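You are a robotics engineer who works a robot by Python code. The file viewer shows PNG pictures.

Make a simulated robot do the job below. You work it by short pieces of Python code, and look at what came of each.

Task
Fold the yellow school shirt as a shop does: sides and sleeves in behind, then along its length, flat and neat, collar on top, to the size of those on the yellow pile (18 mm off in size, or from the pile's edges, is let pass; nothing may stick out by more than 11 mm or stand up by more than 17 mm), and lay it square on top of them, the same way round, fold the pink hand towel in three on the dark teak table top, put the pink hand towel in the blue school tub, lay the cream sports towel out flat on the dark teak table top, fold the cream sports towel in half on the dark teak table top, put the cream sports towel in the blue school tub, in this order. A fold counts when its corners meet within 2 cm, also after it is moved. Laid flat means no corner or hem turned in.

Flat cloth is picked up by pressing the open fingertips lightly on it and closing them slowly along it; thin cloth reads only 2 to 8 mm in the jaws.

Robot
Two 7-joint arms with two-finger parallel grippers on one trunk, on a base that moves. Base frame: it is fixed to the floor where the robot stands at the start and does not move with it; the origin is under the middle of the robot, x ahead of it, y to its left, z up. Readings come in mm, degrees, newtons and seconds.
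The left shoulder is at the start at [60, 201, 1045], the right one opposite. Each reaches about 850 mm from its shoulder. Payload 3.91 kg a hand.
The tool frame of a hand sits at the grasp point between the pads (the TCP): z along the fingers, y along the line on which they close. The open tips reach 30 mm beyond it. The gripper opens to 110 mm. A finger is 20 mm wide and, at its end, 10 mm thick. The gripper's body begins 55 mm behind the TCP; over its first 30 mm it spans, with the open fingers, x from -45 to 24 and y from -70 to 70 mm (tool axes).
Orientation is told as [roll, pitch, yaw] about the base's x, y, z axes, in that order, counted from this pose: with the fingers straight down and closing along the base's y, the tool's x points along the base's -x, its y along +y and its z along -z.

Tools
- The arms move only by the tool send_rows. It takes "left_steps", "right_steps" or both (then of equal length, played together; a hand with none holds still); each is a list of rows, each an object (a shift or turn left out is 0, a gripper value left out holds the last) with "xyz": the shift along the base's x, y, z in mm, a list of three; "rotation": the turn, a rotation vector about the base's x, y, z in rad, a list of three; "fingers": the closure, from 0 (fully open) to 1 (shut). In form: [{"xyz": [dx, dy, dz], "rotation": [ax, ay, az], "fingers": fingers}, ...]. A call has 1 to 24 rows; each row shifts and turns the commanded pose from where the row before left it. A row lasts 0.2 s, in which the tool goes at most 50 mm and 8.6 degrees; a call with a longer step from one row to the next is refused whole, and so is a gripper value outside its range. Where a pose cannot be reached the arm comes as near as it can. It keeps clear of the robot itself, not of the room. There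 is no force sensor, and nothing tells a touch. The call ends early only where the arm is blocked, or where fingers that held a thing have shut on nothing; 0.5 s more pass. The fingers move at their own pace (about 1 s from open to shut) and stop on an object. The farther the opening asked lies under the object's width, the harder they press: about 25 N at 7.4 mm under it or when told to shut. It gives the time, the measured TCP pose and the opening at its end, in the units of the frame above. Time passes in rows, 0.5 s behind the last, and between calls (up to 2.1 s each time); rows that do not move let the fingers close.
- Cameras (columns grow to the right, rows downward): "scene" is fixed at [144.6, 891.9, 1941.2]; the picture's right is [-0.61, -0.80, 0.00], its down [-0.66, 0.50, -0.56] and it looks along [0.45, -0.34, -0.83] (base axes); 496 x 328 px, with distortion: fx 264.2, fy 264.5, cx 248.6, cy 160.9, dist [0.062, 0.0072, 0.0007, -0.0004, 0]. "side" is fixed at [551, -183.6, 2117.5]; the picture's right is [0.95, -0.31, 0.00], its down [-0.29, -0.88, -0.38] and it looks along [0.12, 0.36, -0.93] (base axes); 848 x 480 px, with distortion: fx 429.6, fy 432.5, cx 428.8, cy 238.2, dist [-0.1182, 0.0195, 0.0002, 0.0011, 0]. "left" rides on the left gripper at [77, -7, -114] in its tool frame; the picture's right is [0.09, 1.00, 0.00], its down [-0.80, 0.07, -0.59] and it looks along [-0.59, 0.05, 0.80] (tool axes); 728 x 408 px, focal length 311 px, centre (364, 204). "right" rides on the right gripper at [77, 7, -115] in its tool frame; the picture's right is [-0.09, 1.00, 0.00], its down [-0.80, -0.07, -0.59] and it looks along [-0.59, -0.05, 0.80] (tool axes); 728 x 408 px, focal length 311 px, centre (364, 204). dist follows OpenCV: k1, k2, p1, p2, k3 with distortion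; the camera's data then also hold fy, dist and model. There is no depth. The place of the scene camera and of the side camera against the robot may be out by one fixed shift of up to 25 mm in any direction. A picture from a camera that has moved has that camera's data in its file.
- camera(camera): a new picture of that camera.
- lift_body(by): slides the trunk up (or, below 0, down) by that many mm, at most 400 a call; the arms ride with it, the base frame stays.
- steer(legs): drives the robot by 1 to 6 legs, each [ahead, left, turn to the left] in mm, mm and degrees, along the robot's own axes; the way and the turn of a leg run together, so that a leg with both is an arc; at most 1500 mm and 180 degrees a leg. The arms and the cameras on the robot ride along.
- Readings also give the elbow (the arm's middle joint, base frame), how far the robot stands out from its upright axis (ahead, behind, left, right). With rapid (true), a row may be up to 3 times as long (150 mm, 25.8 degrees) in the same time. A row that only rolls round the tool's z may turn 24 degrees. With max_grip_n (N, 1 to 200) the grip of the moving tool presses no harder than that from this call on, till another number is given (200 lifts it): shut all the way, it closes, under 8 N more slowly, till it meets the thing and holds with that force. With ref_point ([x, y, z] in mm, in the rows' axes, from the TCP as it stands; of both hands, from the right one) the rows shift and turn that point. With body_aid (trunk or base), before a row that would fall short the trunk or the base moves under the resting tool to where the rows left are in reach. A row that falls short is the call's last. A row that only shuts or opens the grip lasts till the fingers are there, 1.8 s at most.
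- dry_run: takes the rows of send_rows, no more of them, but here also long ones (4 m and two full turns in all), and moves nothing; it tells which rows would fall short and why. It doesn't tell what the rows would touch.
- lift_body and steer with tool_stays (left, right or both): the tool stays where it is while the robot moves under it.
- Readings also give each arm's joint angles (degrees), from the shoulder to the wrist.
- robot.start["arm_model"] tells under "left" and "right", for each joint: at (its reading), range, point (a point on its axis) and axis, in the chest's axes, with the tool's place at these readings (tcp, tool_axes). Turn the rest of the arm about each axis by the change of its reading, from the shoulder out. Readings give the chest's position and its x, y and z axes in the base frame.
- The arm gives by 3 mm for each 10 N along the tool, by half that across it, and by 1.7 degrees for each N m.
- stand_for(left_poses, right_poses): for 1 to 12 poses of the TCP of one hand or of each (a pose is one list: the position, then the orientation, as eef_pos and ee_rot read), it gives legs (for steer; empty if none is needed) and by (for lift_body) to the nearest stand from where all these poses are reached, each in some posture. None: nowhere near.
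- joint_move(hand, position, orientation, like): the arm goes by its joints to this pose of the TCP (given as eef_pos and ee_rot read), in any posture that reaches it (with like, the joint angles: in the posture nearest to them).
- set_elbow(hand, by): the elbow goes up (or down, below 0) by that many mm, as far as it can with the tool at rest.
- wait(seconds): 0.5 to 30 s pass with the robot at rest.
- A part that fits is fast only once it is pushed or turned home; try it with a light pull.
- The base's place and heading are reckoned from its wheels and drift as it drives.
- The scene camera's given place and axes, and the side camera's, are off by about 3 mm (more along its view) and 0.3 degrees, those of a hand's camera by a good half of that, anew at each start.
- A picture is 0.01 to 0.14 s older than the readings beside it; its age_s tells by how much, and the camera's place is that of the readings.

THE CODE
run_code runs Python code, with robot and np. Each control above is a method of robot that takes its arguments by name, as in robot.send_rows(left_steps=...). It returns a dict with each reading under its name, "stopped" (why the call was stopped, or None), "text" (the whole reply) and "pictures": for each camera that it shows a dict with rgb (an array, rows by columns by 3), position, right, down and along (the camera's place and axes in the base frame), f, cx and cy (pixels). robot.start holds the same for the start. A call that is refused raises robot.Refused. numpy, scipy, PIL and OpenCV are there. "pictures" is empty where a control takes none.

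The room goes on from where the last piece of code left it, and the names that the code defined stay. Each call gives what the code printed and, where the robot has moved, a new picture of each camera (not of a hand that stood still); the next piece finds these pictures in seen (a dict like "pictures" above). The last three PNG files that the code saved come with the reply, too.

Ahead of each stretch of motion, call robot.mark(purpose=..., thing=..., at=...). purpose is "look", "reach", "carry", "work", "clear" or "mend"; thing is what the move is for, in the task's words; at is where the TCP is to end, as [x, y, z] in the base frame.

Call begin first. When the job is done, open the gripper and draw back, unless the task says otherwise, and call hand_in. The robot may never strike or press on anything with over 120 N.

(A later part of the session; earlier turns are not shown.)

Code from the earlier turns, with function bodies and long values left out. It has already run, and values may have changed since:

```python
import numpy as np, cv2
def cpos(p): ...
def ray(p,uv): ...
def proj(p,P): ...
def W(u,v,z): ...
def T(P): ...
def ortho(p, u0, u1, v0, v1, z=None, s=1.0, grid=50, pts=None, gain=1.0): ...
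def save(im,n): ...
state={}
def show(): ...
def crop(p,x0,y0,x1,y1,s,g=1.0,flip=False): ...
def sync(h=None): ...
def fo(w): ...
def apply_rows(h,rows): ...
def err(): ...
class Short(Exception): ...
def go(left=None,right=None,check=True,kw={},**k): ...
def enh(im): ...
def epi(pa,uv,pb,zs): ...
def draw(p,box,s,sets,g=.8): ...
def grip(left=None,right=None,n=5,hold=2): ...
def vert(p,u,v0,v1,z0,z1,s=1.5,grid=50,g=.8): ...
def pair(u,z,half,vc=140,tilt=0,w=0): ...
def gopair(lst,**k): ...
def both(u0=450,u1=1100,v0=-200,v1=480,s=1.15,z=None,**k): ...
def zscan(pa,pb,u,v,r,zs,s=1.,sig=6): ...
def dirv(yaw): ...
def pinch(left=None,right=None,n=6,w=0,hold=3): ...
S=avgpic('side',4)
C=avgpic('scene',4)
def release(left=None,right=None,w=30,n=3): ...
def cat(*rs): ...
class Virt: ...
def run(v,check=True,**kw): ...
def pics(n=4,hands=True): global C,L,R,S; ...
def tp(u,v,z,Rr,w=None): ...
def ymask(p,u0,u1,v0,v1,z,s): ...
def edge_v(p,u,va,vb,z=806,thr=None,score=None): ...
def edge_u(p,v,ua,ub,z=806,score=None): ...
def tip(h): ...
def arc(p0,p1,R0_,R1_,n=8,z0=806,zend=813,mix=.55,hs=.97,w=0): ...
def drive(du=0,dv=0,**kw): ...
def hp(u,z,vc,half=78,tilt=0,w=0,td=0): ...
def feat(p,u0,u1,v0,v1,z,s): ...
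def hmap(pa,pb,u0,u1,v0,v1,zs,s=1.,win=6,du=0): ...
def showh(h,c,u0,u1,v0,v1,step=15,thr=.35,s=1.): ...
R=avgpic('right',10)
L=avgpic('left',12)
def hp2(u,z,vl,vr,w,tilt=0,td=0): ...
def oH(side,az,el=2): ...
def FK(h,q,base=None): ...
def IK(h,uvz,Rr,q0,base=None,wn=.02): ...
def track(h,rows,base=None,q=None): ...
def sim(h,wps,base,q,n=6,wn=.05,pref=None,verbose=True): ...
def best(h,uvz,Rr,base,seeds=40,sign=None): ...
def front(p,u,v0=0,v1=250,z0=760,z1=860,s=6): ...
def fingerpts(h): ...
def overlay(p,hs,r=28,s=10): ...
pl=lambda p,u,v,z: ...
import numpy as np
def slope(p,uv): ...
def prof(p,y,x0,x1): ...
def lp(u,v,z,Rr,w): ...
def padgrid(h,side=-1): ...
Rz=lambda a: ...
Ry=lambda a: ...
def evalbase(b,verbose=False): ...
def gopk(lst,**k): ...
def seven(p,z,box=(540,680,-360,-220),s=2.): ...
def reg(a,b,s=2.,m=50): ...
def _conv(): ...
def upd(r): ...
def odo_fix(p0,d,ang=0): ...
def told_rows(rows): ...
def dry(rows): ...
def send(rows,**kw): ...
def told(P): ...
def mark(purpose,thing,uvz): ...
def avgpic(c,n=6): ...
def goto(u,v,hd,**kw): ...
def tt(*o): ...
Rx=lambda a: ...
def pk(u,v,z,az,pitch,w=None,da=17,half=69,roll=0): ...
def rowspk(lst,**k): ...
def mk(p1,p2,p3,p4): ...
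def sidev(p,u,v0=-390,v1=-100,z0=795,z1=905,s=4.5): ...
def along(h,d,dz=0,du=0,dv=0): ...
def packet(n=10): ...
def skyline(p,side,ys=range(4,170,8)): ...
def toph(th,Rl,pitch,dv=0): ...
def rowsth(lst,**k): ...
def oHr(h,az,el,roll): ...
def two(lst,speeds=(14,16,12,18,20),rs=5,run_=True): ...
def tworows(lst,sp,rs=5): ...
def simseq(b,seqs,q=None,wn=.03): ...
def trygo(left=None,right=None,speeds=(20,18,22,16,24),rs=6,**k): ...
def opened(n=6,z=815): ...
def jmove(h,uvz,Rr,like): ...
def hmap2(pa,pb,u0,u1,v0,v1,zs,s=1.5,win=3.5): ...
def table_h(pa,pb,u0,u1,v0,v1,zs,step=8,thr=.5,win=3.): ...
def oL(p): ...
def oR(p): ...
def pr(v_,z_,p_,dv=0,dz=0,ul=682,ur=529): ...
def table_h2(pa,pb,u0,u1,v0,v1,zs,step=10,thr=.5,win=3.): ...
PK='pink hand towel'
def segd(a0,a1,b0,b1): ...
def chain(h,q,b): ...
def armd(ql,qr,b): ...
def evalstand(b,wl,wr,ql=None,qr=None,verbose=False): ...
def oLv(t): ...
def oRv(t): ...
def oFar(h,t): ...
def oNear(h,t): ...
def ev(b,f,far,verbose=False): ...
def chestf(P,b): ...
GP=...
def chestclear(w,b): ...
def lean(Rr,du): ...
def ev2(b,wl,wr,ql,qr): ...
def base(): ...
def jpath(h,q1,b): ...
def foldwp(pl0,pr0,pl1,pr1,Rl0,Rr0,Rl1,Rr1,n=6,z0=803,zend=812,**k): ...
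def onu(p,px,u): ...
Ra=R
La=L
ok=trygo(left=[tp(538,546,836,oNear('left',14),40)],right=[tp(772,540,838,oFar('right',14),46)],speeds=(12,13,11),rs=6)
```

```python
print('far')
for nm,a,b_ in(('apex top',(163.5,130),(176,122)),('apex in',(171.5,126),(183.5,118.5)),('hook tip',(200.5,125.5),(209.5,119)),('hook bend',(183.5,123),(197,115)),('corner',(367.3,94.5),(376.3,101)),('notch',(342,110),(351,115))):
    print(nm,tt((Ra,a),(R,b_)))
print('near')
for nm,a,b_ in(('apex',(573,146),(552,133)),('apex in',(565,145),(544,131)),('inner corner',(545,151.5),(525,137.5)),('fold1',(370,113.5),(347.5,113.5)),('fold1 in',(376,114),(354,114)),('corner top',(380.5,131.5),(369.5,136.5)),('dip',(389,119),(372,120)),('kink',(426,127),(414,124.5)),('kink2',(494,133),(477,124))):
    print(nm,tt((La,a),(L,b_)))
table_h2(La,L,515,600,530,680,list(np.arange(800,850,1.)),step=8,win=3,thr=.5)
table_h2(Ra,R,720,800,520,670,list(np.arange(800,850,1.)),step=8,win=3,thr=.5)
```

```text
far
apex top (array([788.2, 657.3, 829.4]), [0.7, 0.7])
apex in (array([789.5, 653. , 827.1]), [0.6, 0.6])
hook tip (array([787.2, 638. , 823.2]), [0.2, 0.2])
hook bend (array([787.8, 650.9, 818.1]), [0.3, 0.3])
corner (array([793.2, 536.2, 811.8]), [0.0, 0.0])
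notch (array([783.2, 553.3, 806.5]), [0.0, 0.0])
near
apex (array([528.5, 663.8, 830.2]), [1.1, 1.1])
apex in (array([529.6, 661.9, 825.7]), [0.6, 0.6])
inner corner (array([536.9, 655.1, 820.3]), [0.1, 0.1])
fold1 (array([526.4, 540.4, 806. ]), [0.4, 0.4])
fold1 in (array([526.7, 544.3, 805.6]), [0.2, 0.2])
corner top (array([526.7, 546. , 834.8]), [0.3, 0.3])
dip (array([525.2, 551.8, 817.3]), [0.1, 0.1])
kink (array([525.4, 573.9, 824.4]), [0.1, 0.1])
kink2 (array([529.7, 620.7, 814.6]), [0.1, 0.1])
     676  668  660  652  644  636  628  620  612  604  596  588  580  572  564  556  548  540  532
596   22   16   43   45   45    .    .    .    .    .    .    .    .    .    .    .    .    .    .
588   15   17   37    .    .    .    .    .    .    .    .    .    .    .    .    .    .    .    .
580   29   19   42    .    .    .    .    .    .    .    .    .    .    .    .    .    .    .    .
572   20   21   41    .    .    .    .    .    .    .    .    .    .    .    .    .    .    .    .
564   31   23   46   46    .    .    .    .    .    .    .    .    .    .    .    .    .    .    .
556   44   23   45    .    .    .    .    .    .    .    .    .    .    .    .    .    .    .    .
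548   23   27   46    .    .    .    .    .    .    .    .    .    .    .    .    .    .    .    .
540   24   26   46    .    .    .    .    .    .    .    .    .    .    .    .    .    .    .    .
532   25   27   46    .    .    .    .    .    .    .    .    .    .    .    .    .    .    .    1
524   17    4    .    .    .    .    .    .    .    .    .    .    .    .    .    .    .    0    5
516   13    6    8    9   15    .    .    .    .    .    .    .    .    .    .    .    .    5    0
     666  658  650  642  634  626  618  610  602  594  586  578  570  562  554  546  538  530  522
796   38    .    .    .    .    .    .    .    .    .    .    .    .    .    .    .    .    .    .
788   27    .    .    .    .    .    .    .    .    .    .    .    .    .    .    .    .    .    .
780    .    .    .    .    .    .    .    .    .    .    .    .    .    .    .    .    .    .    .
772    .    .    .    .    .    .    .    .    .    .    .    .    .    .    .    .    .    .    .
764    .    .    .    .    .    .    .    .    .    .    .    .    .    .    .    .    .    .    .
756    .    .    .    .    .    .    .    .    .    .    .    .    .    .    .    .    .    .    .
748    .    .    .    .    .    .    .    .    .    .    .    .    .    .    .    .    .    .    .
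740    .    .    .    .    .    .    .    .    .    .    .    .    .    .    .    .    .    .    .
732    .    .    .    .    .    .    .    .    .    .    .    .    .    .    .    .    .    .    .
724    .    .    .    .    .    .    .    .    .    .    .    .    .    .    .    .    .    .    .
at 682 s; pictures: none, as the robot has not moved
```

```python
def hm3(pa,pb,u0,u1,v0,v1,zs,s=1.5,win=3.5,ok=None):
    ok=ok or (lambda im:(im[...,0].astype(int)-im[...,1]>18)&(im[...,2].astype(int)-im[...,1]>2))
    sc=[]
    for z in zs:
        a,ia=feat(pa,u0,u1,v0,v1,z,s);b,ib=feat(pb,u0,u1,v0,v1,z,s)
        m=(ok(ia)&ok(ib)).astype(np.float32);m=cv2.erode(m,np.ones((3,3)))
        G=lambda x:cv2.GaussianBlur((x*m).astype(np.float32),(0,0),win*s)
        sc.append(G(a*b)/np.sqrt(G(a*a)*G(b*b)+1e-12)*m)
    sc=np.array(sc);return np.array(zs)[sc.argmax(0)],sc.max(0)
def tabh(pa,pb,u0,u1,v0,v1,zs,step=8,thr=.5,win=3.,ok=None,z0=802.5):
    h_,c_=hm3(pa,pb,u0,u1,v0,v1,zs,win=win,ok=ok)
    print('    '+' '.join('%4d'%v for v in range(v1-4,v0,-step)))
    for u in range(u1-4,u0,-step):
        print(u,' '.join(('%4d'%(h_[int((u1-u)*1.5),int((v1-v)*1.5)]-z0) if c_[int((u1-u)*1.5),int((v1-v)*1.5)]>thr else '   .') for v in range(v1-4,v0,-step)))
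tabh(La,L,515,620,524,680,list(np.arange(800,850,1.)),z0=800)
tabh(Ra,R,690,800,516,672,list(np.arange(800,850,1.)),z0=800)
```

```text
     676  668  660  652  644  636  628  620  612  604  596  588  580  572  564  556  548  540  532
616    .    7   17   20   24    .    .    .    .    .    .    .   20    .    .    .    .    8    .
608    .    7   18   22   32   24    .    .    .    .    .    .   29    .    .    .    .   10    .
600    .    8   18   21    9   24   33    .    .    .    .    .    .   36    .    .    6   17    .
592    .   10   19   23   23   24   38   43    .    .    .    .    .   45   24   22   22   22    .
584    .   13   21   25   26   26   26   43    .    .    .    .    .   43   40   23   24   24    .
576    .   15   23   26   27   28   23   25   49    .    .    .    .    .   49   23   26   26    .
568    2   17   26   28   28   28   24   22   18   44    .    .    .    .   49   25   28   34    .
560    .   19   27   30   30   31   24   19   17   17    .    .    .    .   49   49   31   44    .
552    .   21   27   33   31   32   24   19   17   18   44    .    .    .   31   49   34   44    .
544    .   21   29   34   33   32   24   18   17   18   48   45   11   10   29   49    .    .    .
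536    .   23   31   20   20   17   21   19   17   18   20   13   45   27   26   30   33    .    .
528    .    .   14    0    0    0    8   13   22   22   22   25   26   27   31   33    5    .    .
520    .    .    .    .    .   12    7    1    0   11    0    0   31    0    4   10   14    .    .
     668  660  652  644  636  628  620  612  604  596  588  580  572  564  556  548  540  532  524
796    .    .    .    .    .    .    .    .    .    .   31   31   32   35   44    .   41    .    .
788    .    .    .   37   38   36   35   43   11   13   10   11   12   15   49   22   20   33    .
780    .   19   23   28   33   33   29   22   19   20   20   23   10   13   21   23   21   18    .
772    7    0   33    8    8   37   31   27    1   21   19   16   18   18   21   24   24   21    .
764    0   23   32   35   38   37   32   29   24   24    2    8    1   18   21   24   24   24    .
756    .    .   30   33   35   36   31   30   29   29    .    .    2   31   32   33   33   28   28
748    .   20   30   32   34   34   31   31   31    .    .    .    .   31   34   34   33   32   27
740    .   20   28   28   29   29   27   41    .    .    .    .    .   32   34   38   31   30   27
732    .   19   26   26   25   24   29   32    .    .    .    .   29   29   30   31   29   24   22
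724    .   19   26   25   23   20   40    .    .    .    .    .   37   26   27   26   27   19   17
716    .   17   22   22    8   34    .    .    .    .    .    .   24   25   25   25   24   17    .
708    .   15   19    0   31   33    .    .    .    .    .   26   21   22   22   20   19   15    .
700    .   14   19   24   36    .    .    .    .    .    .   21   18   18   16   14   12   11    .
692    .   13   18   29    .    .    .    .    .    .    .   21   15   17   14    .    .    9    .
at 682 s; pictures: none, as the robot has not moved
```

```python
def lpad(u,v,z,Rr,w):
    """waypoint with the tip edge of the lower pad at (u,v,z)"""
    n=T(Rr[:,1]);n=n*np.sign(n[2]);f=T(Rr[:,2])
    return (tuple(np.array([u,v,z])+n*w/2-30*f),Rr,w)
b=(289,190,1135,66.7)
Rl=oNear('left',45);Rr_=oFar('right',45)
wl=[lpad(538,558,823,Rl,26),tp(538,625,915,oNear('left',65))];wr=[lpad(772,542,816,Rr_,28),tp(772,625,915,oFar('right',65))]
print(ev2(b,wl,wr,np.array(state['left_joint angles']),np.array(state['right_joint angles'])))
evalstand(b,wl,wr,np.array(state['left_joint angles']),np.array(state['right_joint angles']),True)
print([ (W(*w[0])+GP@w[1].T)[:,2].min().round() for w in wl+wr])
```

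```text
[(0.0, 123, 95, 101), (0.0, 82, 95, 130)]
[538. 546. 853.] [-84.  92. -40.  95. -26.  21.  27.] [772. 531. 847.] [  54.   55.   27.  108.  -30.  -12. -133.] (np.float64(0.0), 123, 95, 108) (np.int64(2), np.int64(0))
[538. 598. 928.] [-92.  99. -54.  96. -28.  24.  33.] [772. 598. 928.] [  62.   61.   45.  107.  -41.  -16. -130.] (np.float64(0.0), 82, 95, 106) (np.int64(2), np.int64(0))
[np.float64(846.0), np.float64(890.0), np.float64(840.0), np.float64(890.0)]
at 682 s; pictures: none, as the robot has not moved
```

```python
mark('mend',PK,(538,500,856))
r=goto(295,185,62);print(r.get('stopped'))
ok=trygo(left=[lpad(538,512,826,Rl,26)],right=[lpad(772,505,818,Rr_,28)],speeds=(20,18,22,16),rs=6);print(ok)
show();pics(6)
save(np.hstack([enh(crop(L,300,60,500,240,3.7,.55)),enh(crop(R,230,60,430,240,3.7,.55))]),'a.png')
save(overlay(C,['left','right'],r=20,s=14),'b.png')
for nm,p,P in(('L corner',L,(526.7,546,834.8)),('L fold1',L,(526.4,540.4,806)),('L apex',L,(528.5,663.8,830.2)),('R corner',R,(793.2,536.2,811.8)),('R hook',R,(787.2,638,823.2))): print(nm,proj(p,W(*P)).round(1))
```

```text
None
True
left uvz [539.2 498.6 857.8] fing [ 0.    0.71 -0.71] close [0.   0.71 0.71] w 26.1 q [-86.  89. -36. 101. -32.  24.  37.] elb [ 435.  207. 1260.]
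right uvz [771.7 492.8 849.5] fing [ 0.01  0.71 -0.71] close [-0.   -0.71 -0.71] w 29.6 q [  54.   55.   28.  113.  -23.  -14. -143.] elb [ 825.  165. 1243.]
base [299. 184.] 81.9 chest z 1137.4 t 686.0
L corner [398.8 124.3]
L fold1 [355.6 109.6]
L apex [489.1  92.2]
R corner [352.  101.1]
R hook [248.6  91.4]
at 686 s; pictures: scene, right, left, side, a.png, b.png
```

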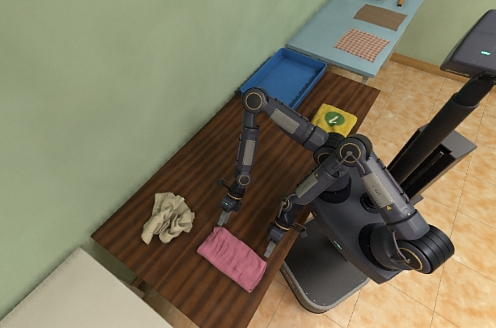

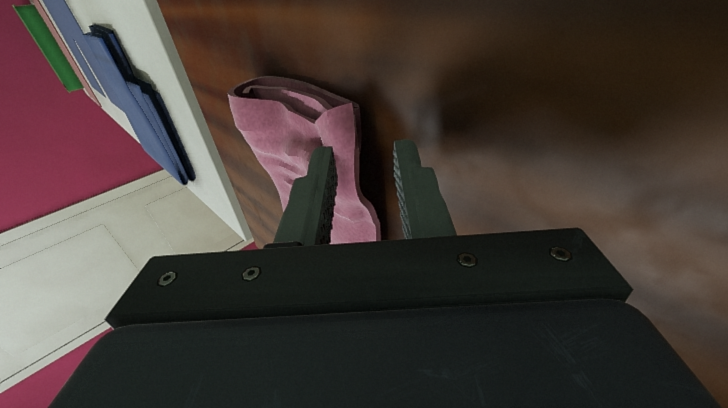

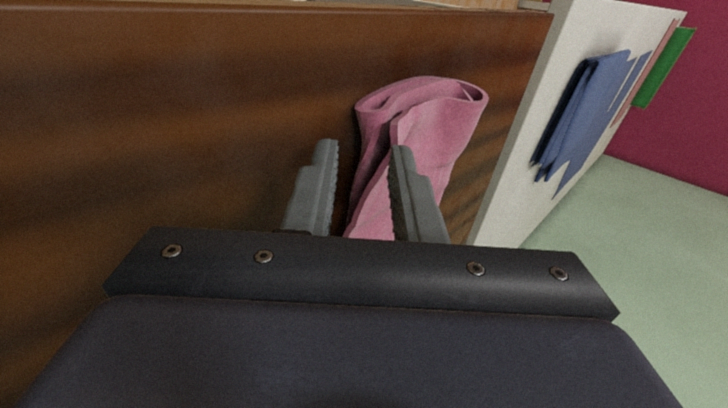

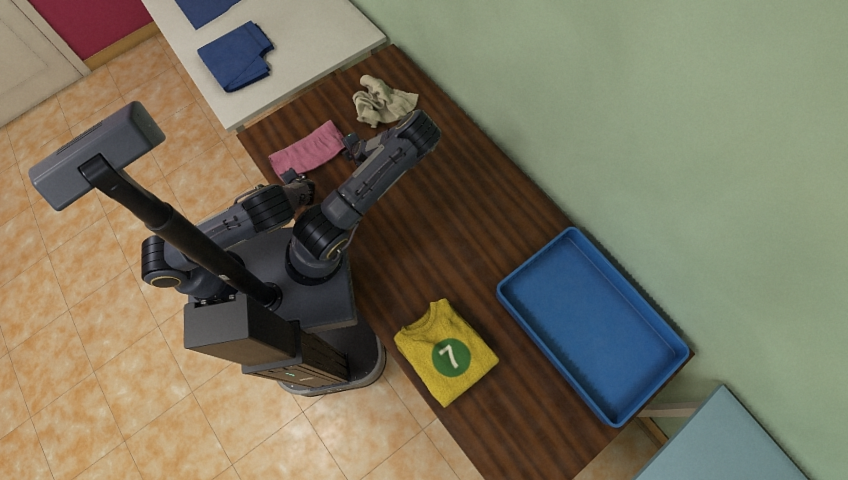

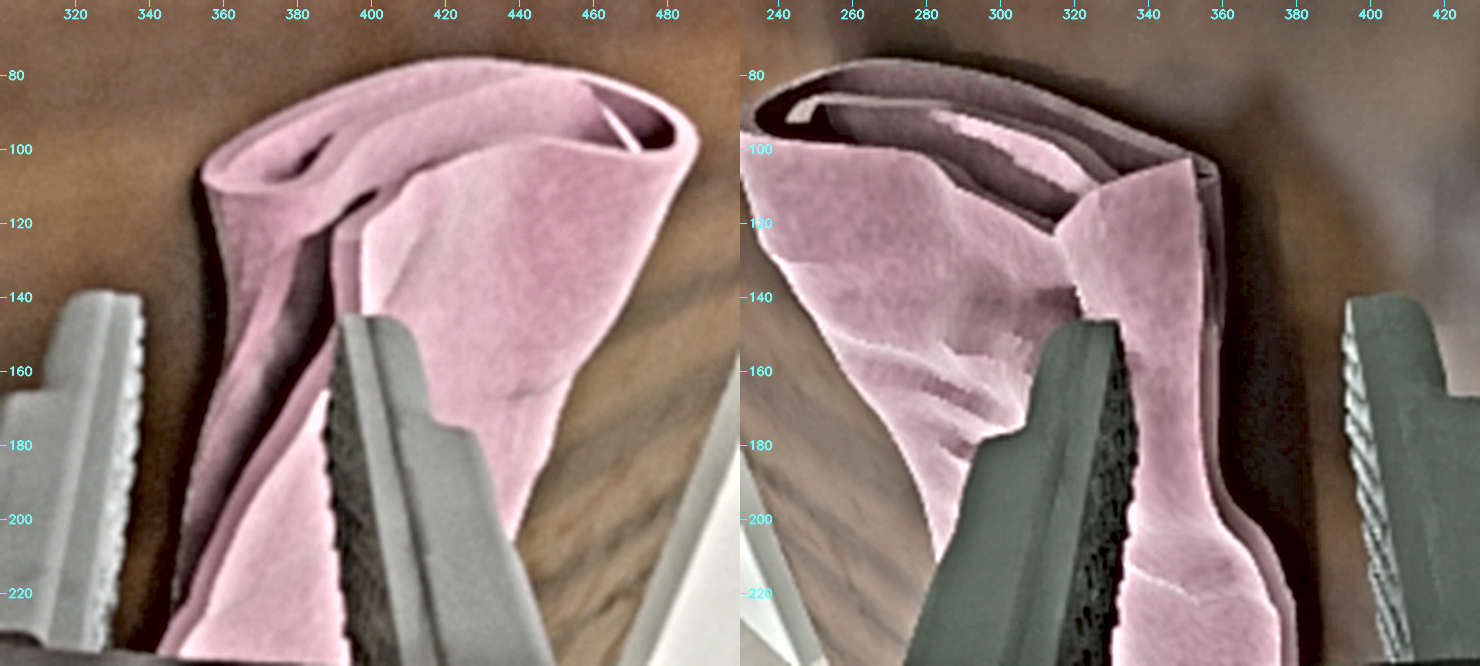

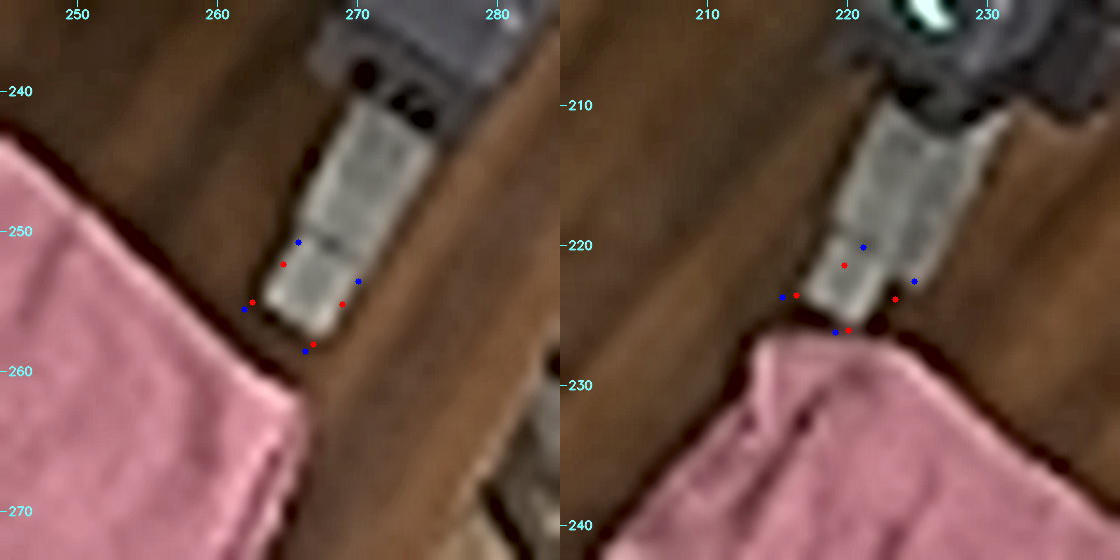

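```python
mark('mend',PK,(538,540,847))
ok=trygo(left=[lpad(538,528,823,Rl,26),lpad(538,545,821.5,Rl,26),lpad(538,558,822,Rl,26)],right=[lpad(772,520,811.5,Rr_,28),lpad(772,535,811.5,Rr_,28),lpad(772,542,816,Rr_,28)],speeds=(9,10,8),rs=6);print(ok)
pics(3);Rb=R;Lb=L
pinch(left=(0,-7.5,-7.5),right=(0,-7.5,-7),n=5)
print(state['left_grip_width'],state['right_grip_width'])
ok=trygo(left=[tp(538,570,845,oNear('left',48),0)],right=[tp(772,558,843,oFar('right',48),0)],speeds=(10,11,9),rs=6);print(ok)
show();pics(4)
save(np.vstack([np.hstack([enh(crop(Lb,300,60,520,200,3.4,.55)),enh(crop(Rb,210,60,430,200,3.4,.55))]),np.hstack([enh(crop(L,300,60,520,200,3.4,.55)),enh(crop(R,210,60,430,200,3.4,.55))])]),'a.png')
```

```text
True
2.9 4.5
True
left uvz [539.  546.6 866.2] fing [ 0.    0.74 -0.67] close [0.   0.67 0.74] w 2.9 q [-83.  90. -41. 100. -34.  21.  36.] elb [ 446.  223. 1249.]
right uvz [771.8 535.1 863.4] fing [ 0.01  0.74 -0.67] close [-0.   -0.67 -0.74] w 4.5 q [  50.   57.   30.  109.  -20.  -13. -143.] elb [ 824.  186. 1238.]
base [299. 184.] 81.9 chest z 1136.5 t 691.1
at 691 s; pictures: scene, right, left, side, a.png
```

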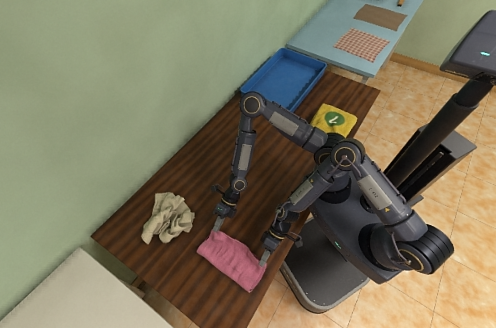

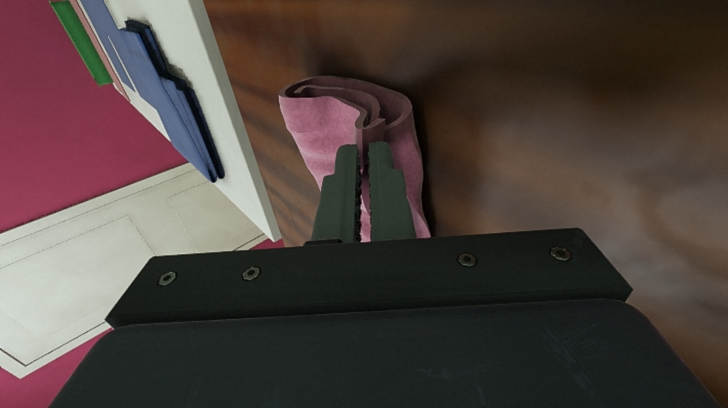

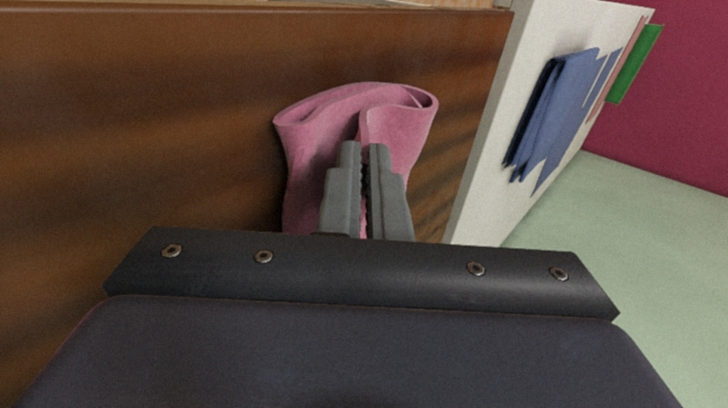

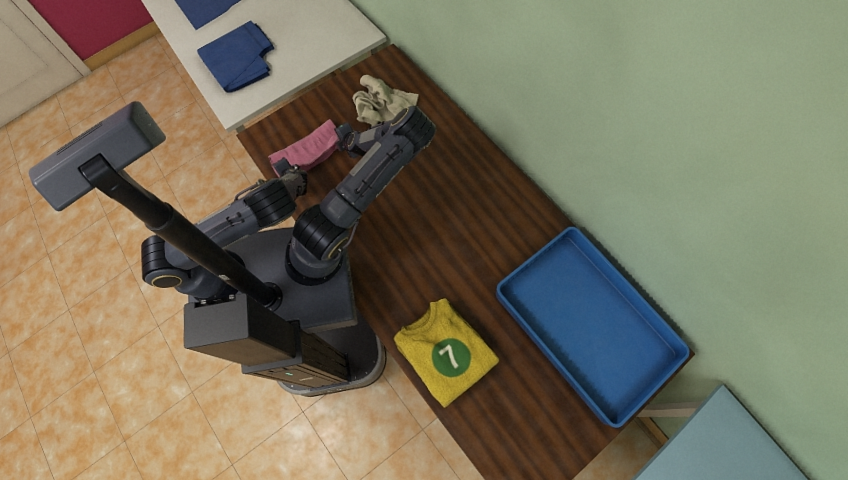

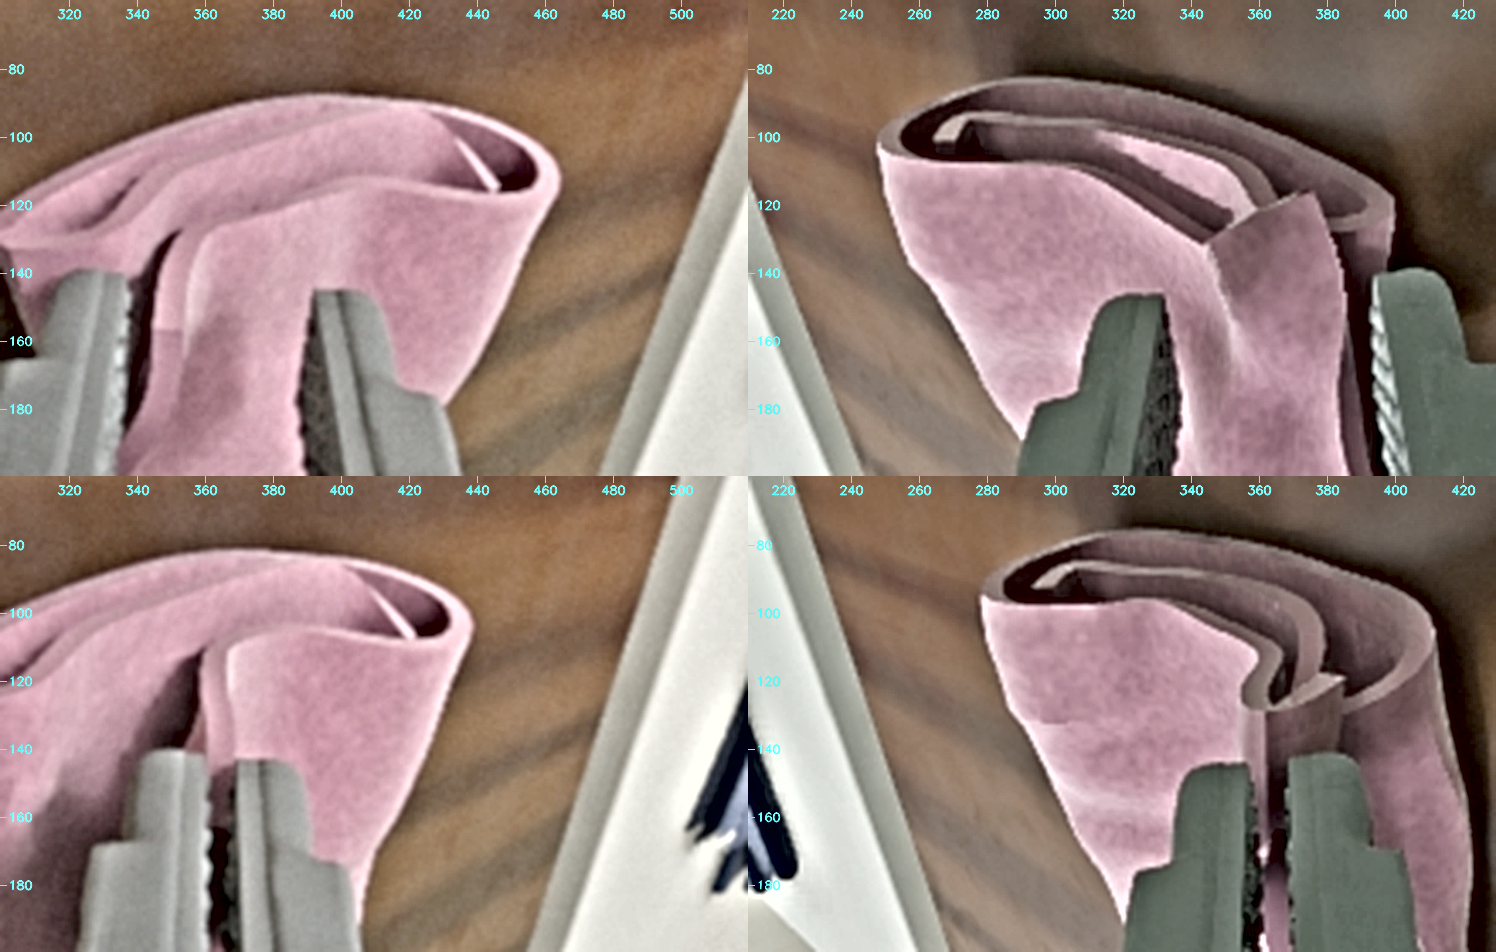

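```python
save(enh(crop(R,270,65,440,245,7.5,.55)),'a.png')
save(np.hstack([enh(crop(C,190,205,250,265,12,.7)),enh(crop(S,300,105,360,165,12,.7))]),'b.png')
```

```text
at 691 s; pictures: a.png, b.png
```

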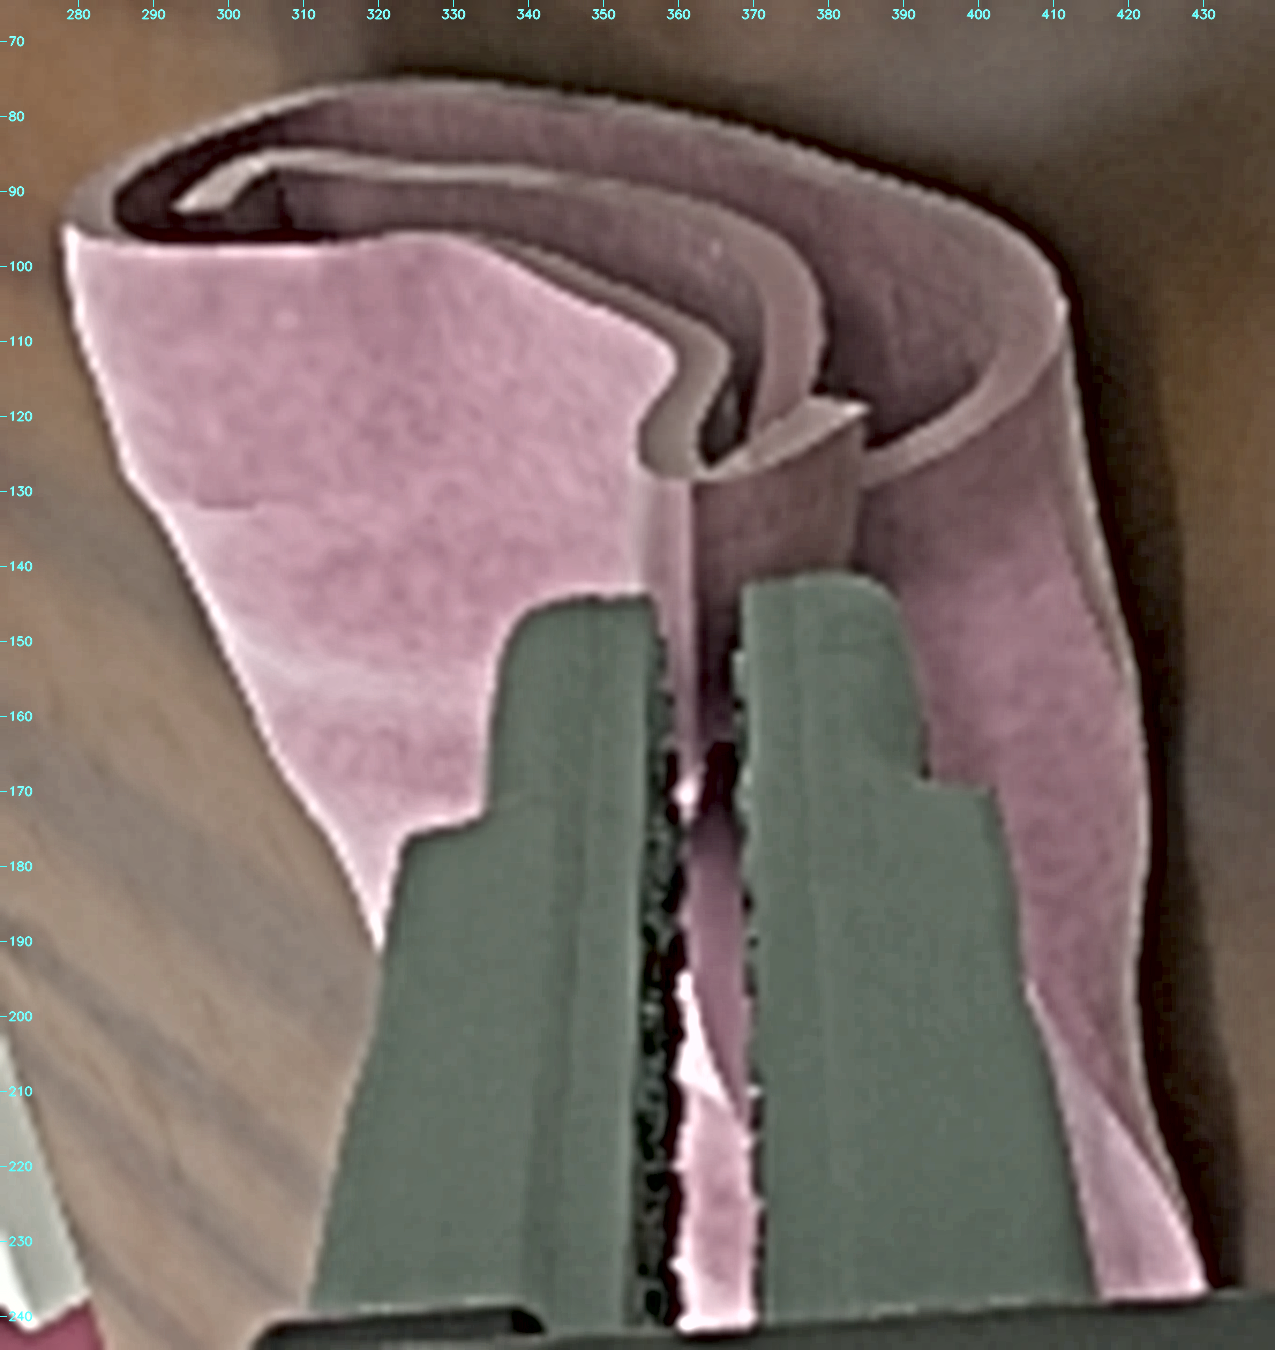

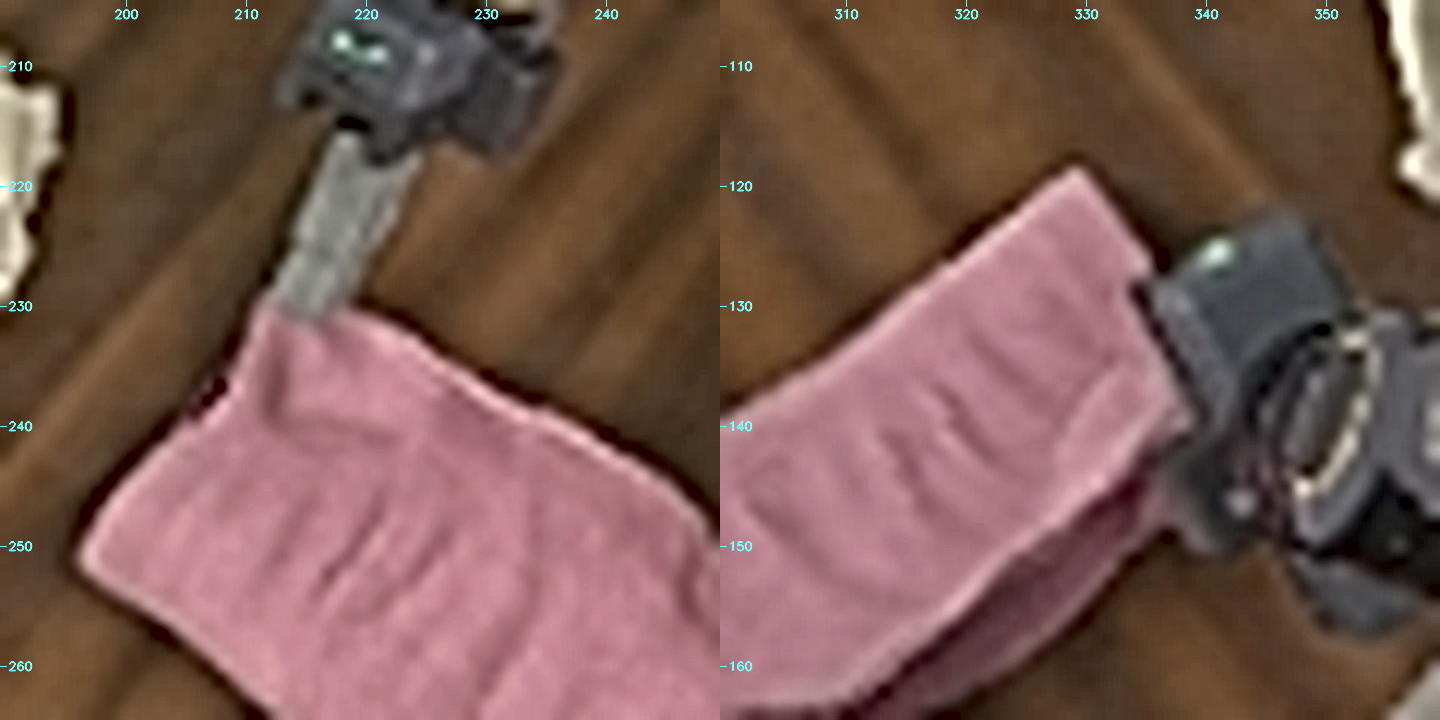

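```python
ok=trygo(left=[tp(538,588,872,oNear('left',54),0)],right=[tp(772,574,868,oFar('right',54),0)],speeds=(12,11,13),rs=6);print(ok)
show();pics(4)
save(np.hstack([enh(crop(L,240,50,460,240,3.4,.55)),enh(crop(R,260,50,480,240,3.4,.55))]),'a.png')
```

```text
True
left uvz [539.1 562.4 890.6] fing [ 0.    0.81 -0.59] close [0.   0.59 0.81] w 2.9 q [-84.  90. -43. 101. -43.  24.  44.] elb [ 444.  218. 1251.]
right uvz [772.1 548.8 885.3] fing [ 0.    0.81 -0.59] close [-0.01 -0.59 -0.81] w 4.4 q [  54.   58.   36.  109.  -25.  -15. -142.] elb [ 830.  166. 1224.]
base [299. 184.] 81.9 chest z 1137.7 t 692.8
at 693 s; pictures: scene, right, left, side, a.png
```

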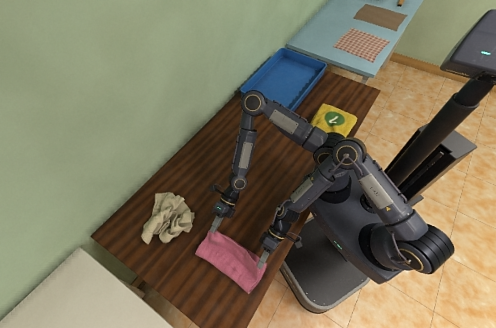

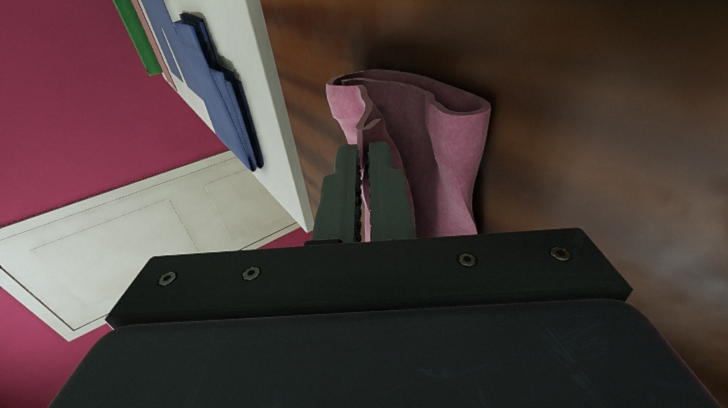

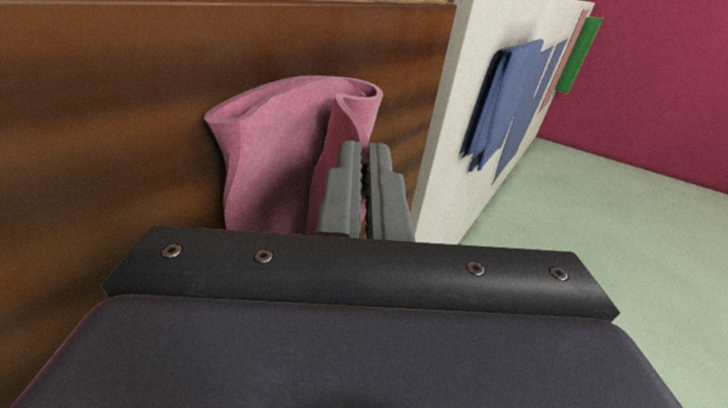

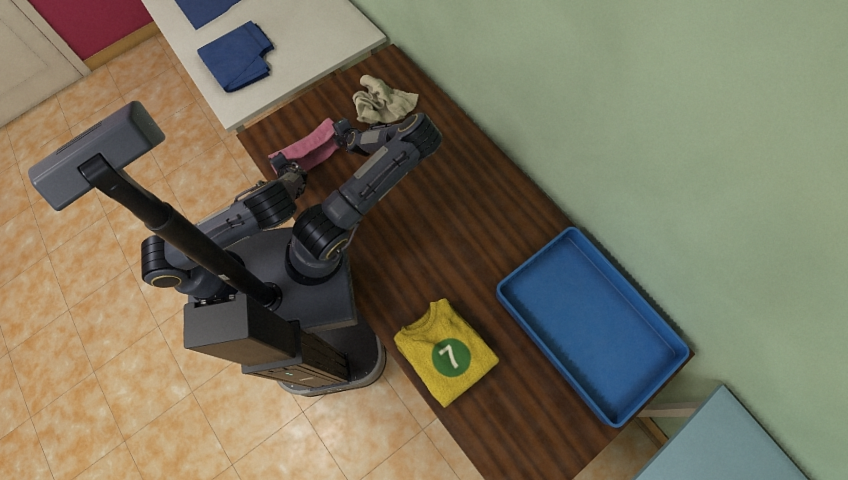

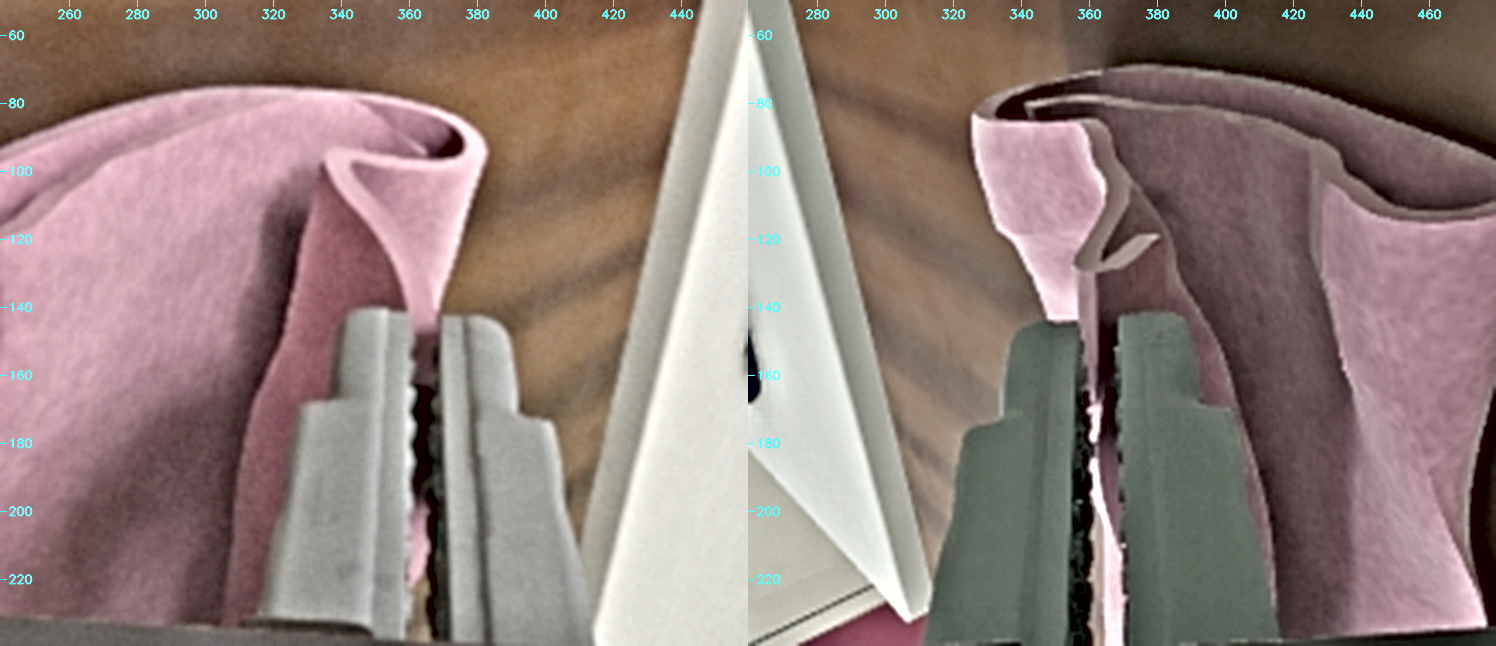

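```python
mark('mend',PK,(538,630,950))
ok=trygo(left=[tp(537,620,912,oNear('left',60),0),tp(536,660,936,oNear('left',62),0)],right=[tp(773,612,905,oFar('right',60),0),tp(774,658,926,oFar('right',62),0)],speeds=(14,13,15,12),rs=6);print(ok)
show();pics(5)
save(np.hstack([enh(crop(L,170,40,420,240,3.,.55)),enh(crop(R,300,40,550,240,3.,.55))]),'a.png')
box=(480,820,490,740)
save(np.hstack([enh(ortho(S,*box,z=812,s=2.5,grid=20)),enh(ortho(C,*box,z=812,s=2.5,grid=20))]),'c.png')
```

```text
True
left uvz [536.9 632.9 951.1] fing [ 0.    0.88 -0.48] close [0.   0.48 0.88] w 2.9 q [-81.  89. -53. 101. -47.  22.  42.] elb [ 447.  234. 1255.]
right uvz [773.8 631.3 940. ] fing [ 0.01  0.88 -0.47] close [-0.   -0.47 -0.88] w 4.3 q [  47.   60.   42.  101.  -20.  -14. -142.] elb [ 826.  203. 1221.]
base [299. 184.] 81.9 chest z 1136.6 t 695.6
at 696 s; pictures: scene, right, left, side, a.png, c.png
```

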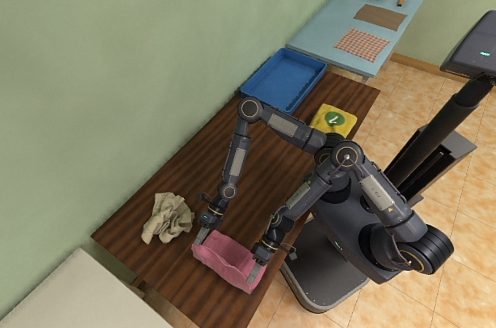

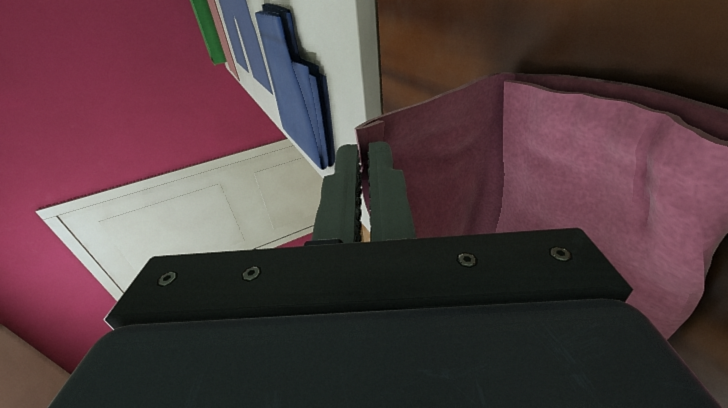

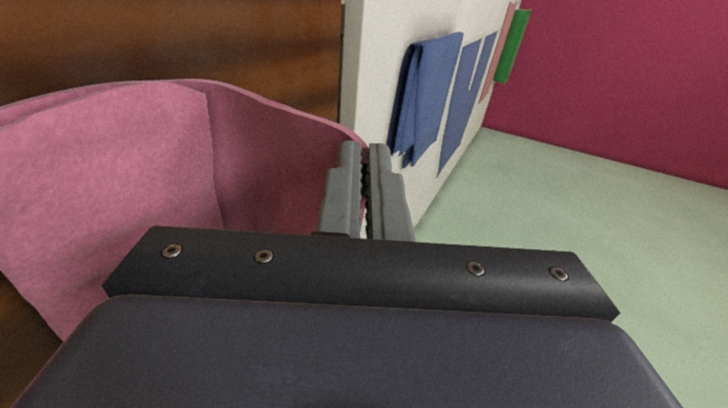

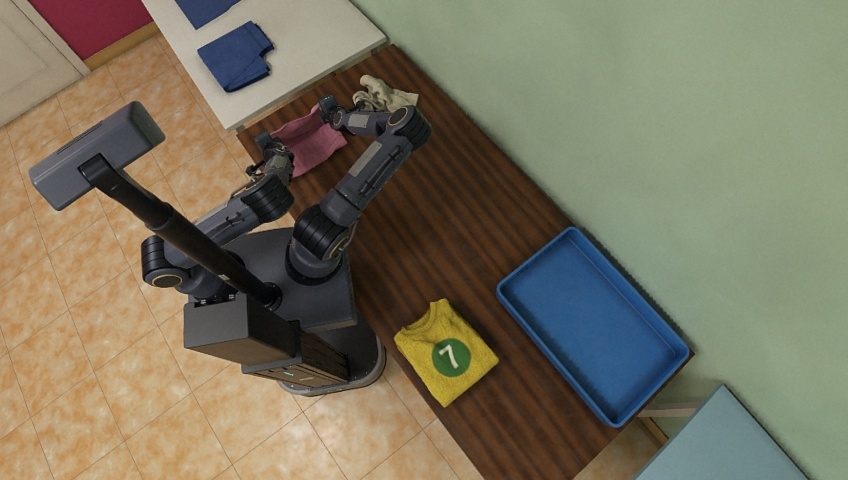

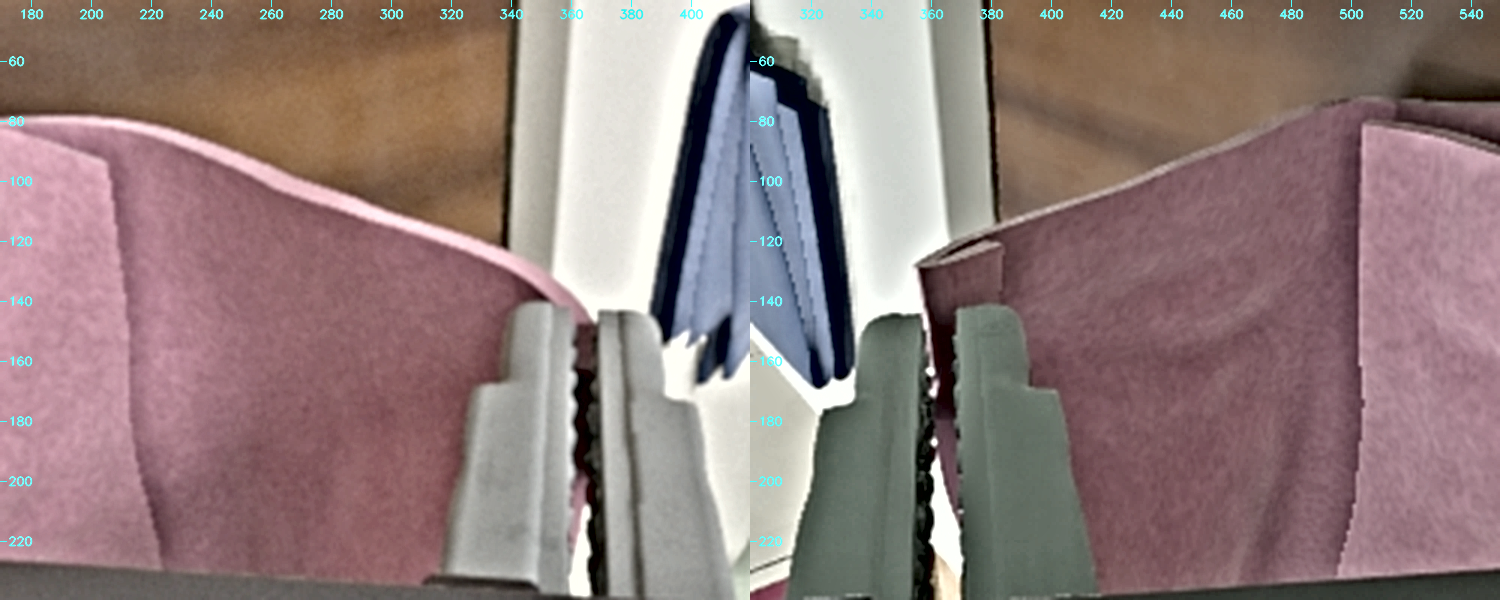

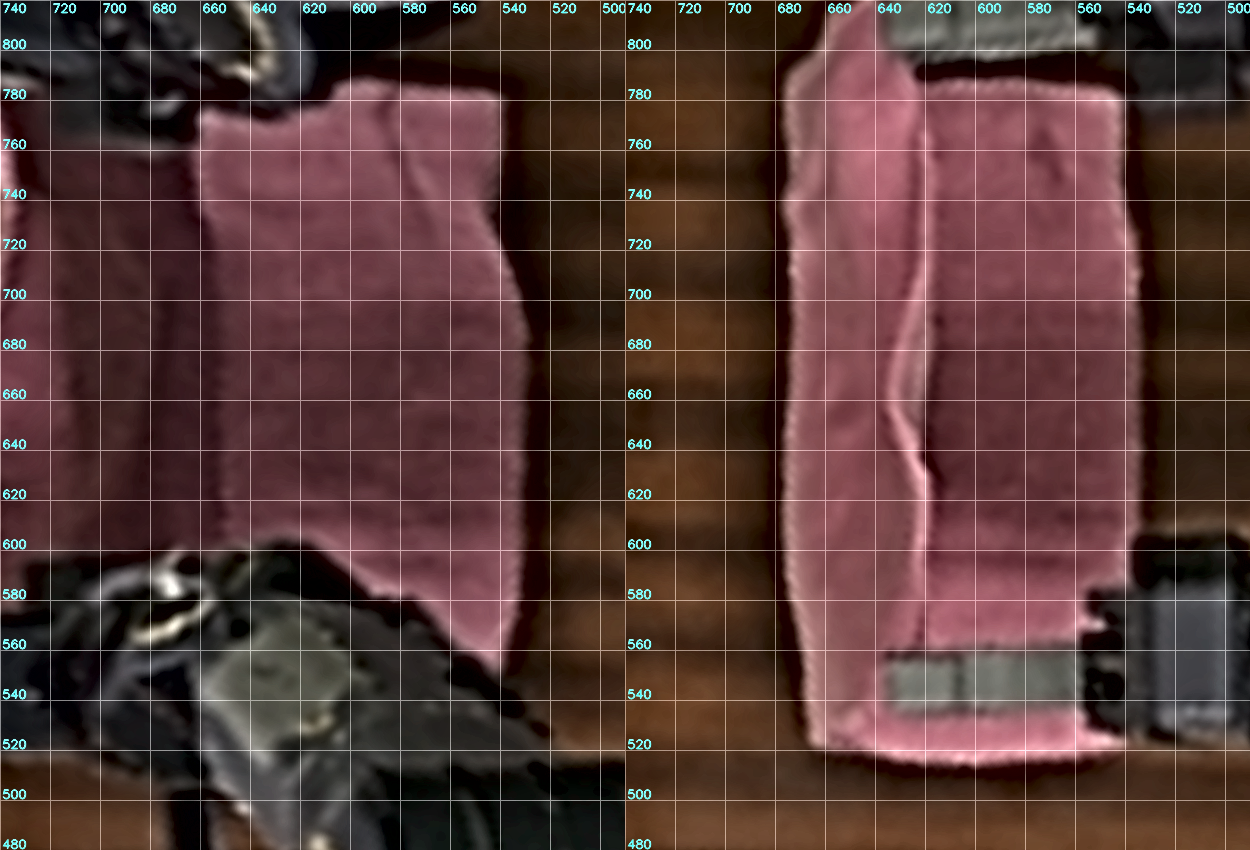

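```python
mark('work',PK,(533,536,845))
wl=[tp(535,625,905,oNear('left',60),0),tp(534,588,865,oNear('left',56),0),tp(533,560,828,oNear('left',52),0)]
wr=[tp(774,630,902,oFar('right',60),0),tp(774,597,869,oFar('right',56),0),tp(774,569,840,oFar('right',52),0)]
ok=trygo(left=wl,right=wr,speeds=(14,13,15,12),rs=6);print(ok)
pics(4);Rb=R;Lb=L
save(np.hstack([enh(crop(L,260,50,500,240,3.1,.55)),enh(crop(R,230,50,470,240,3.1,.55))]),'a.png')
show()
```

```text
True
left uvz [533.5 535.5 846.8] fing [ 0.    0.79 -0.61] close [0.   0.61 0.79] w 2.9 q [-81.  92. -34. 100. -55.  28.  59.] elb [ 452.  234. 1241.]
right uvz [773.5 544.8 858.5] fing [ 0.    0.79 -0.61] close [-0.01 -0.61 -0.79] w 4.2 q [  54.   61.   34.  107.  -24.  -15. -144.] elb [ 833.  172. 1207.]
base [299. 184.] 81.9 chest z 1137.5 t 698.6
at 699 s; pictures: scene, right, left, side, a.png
```

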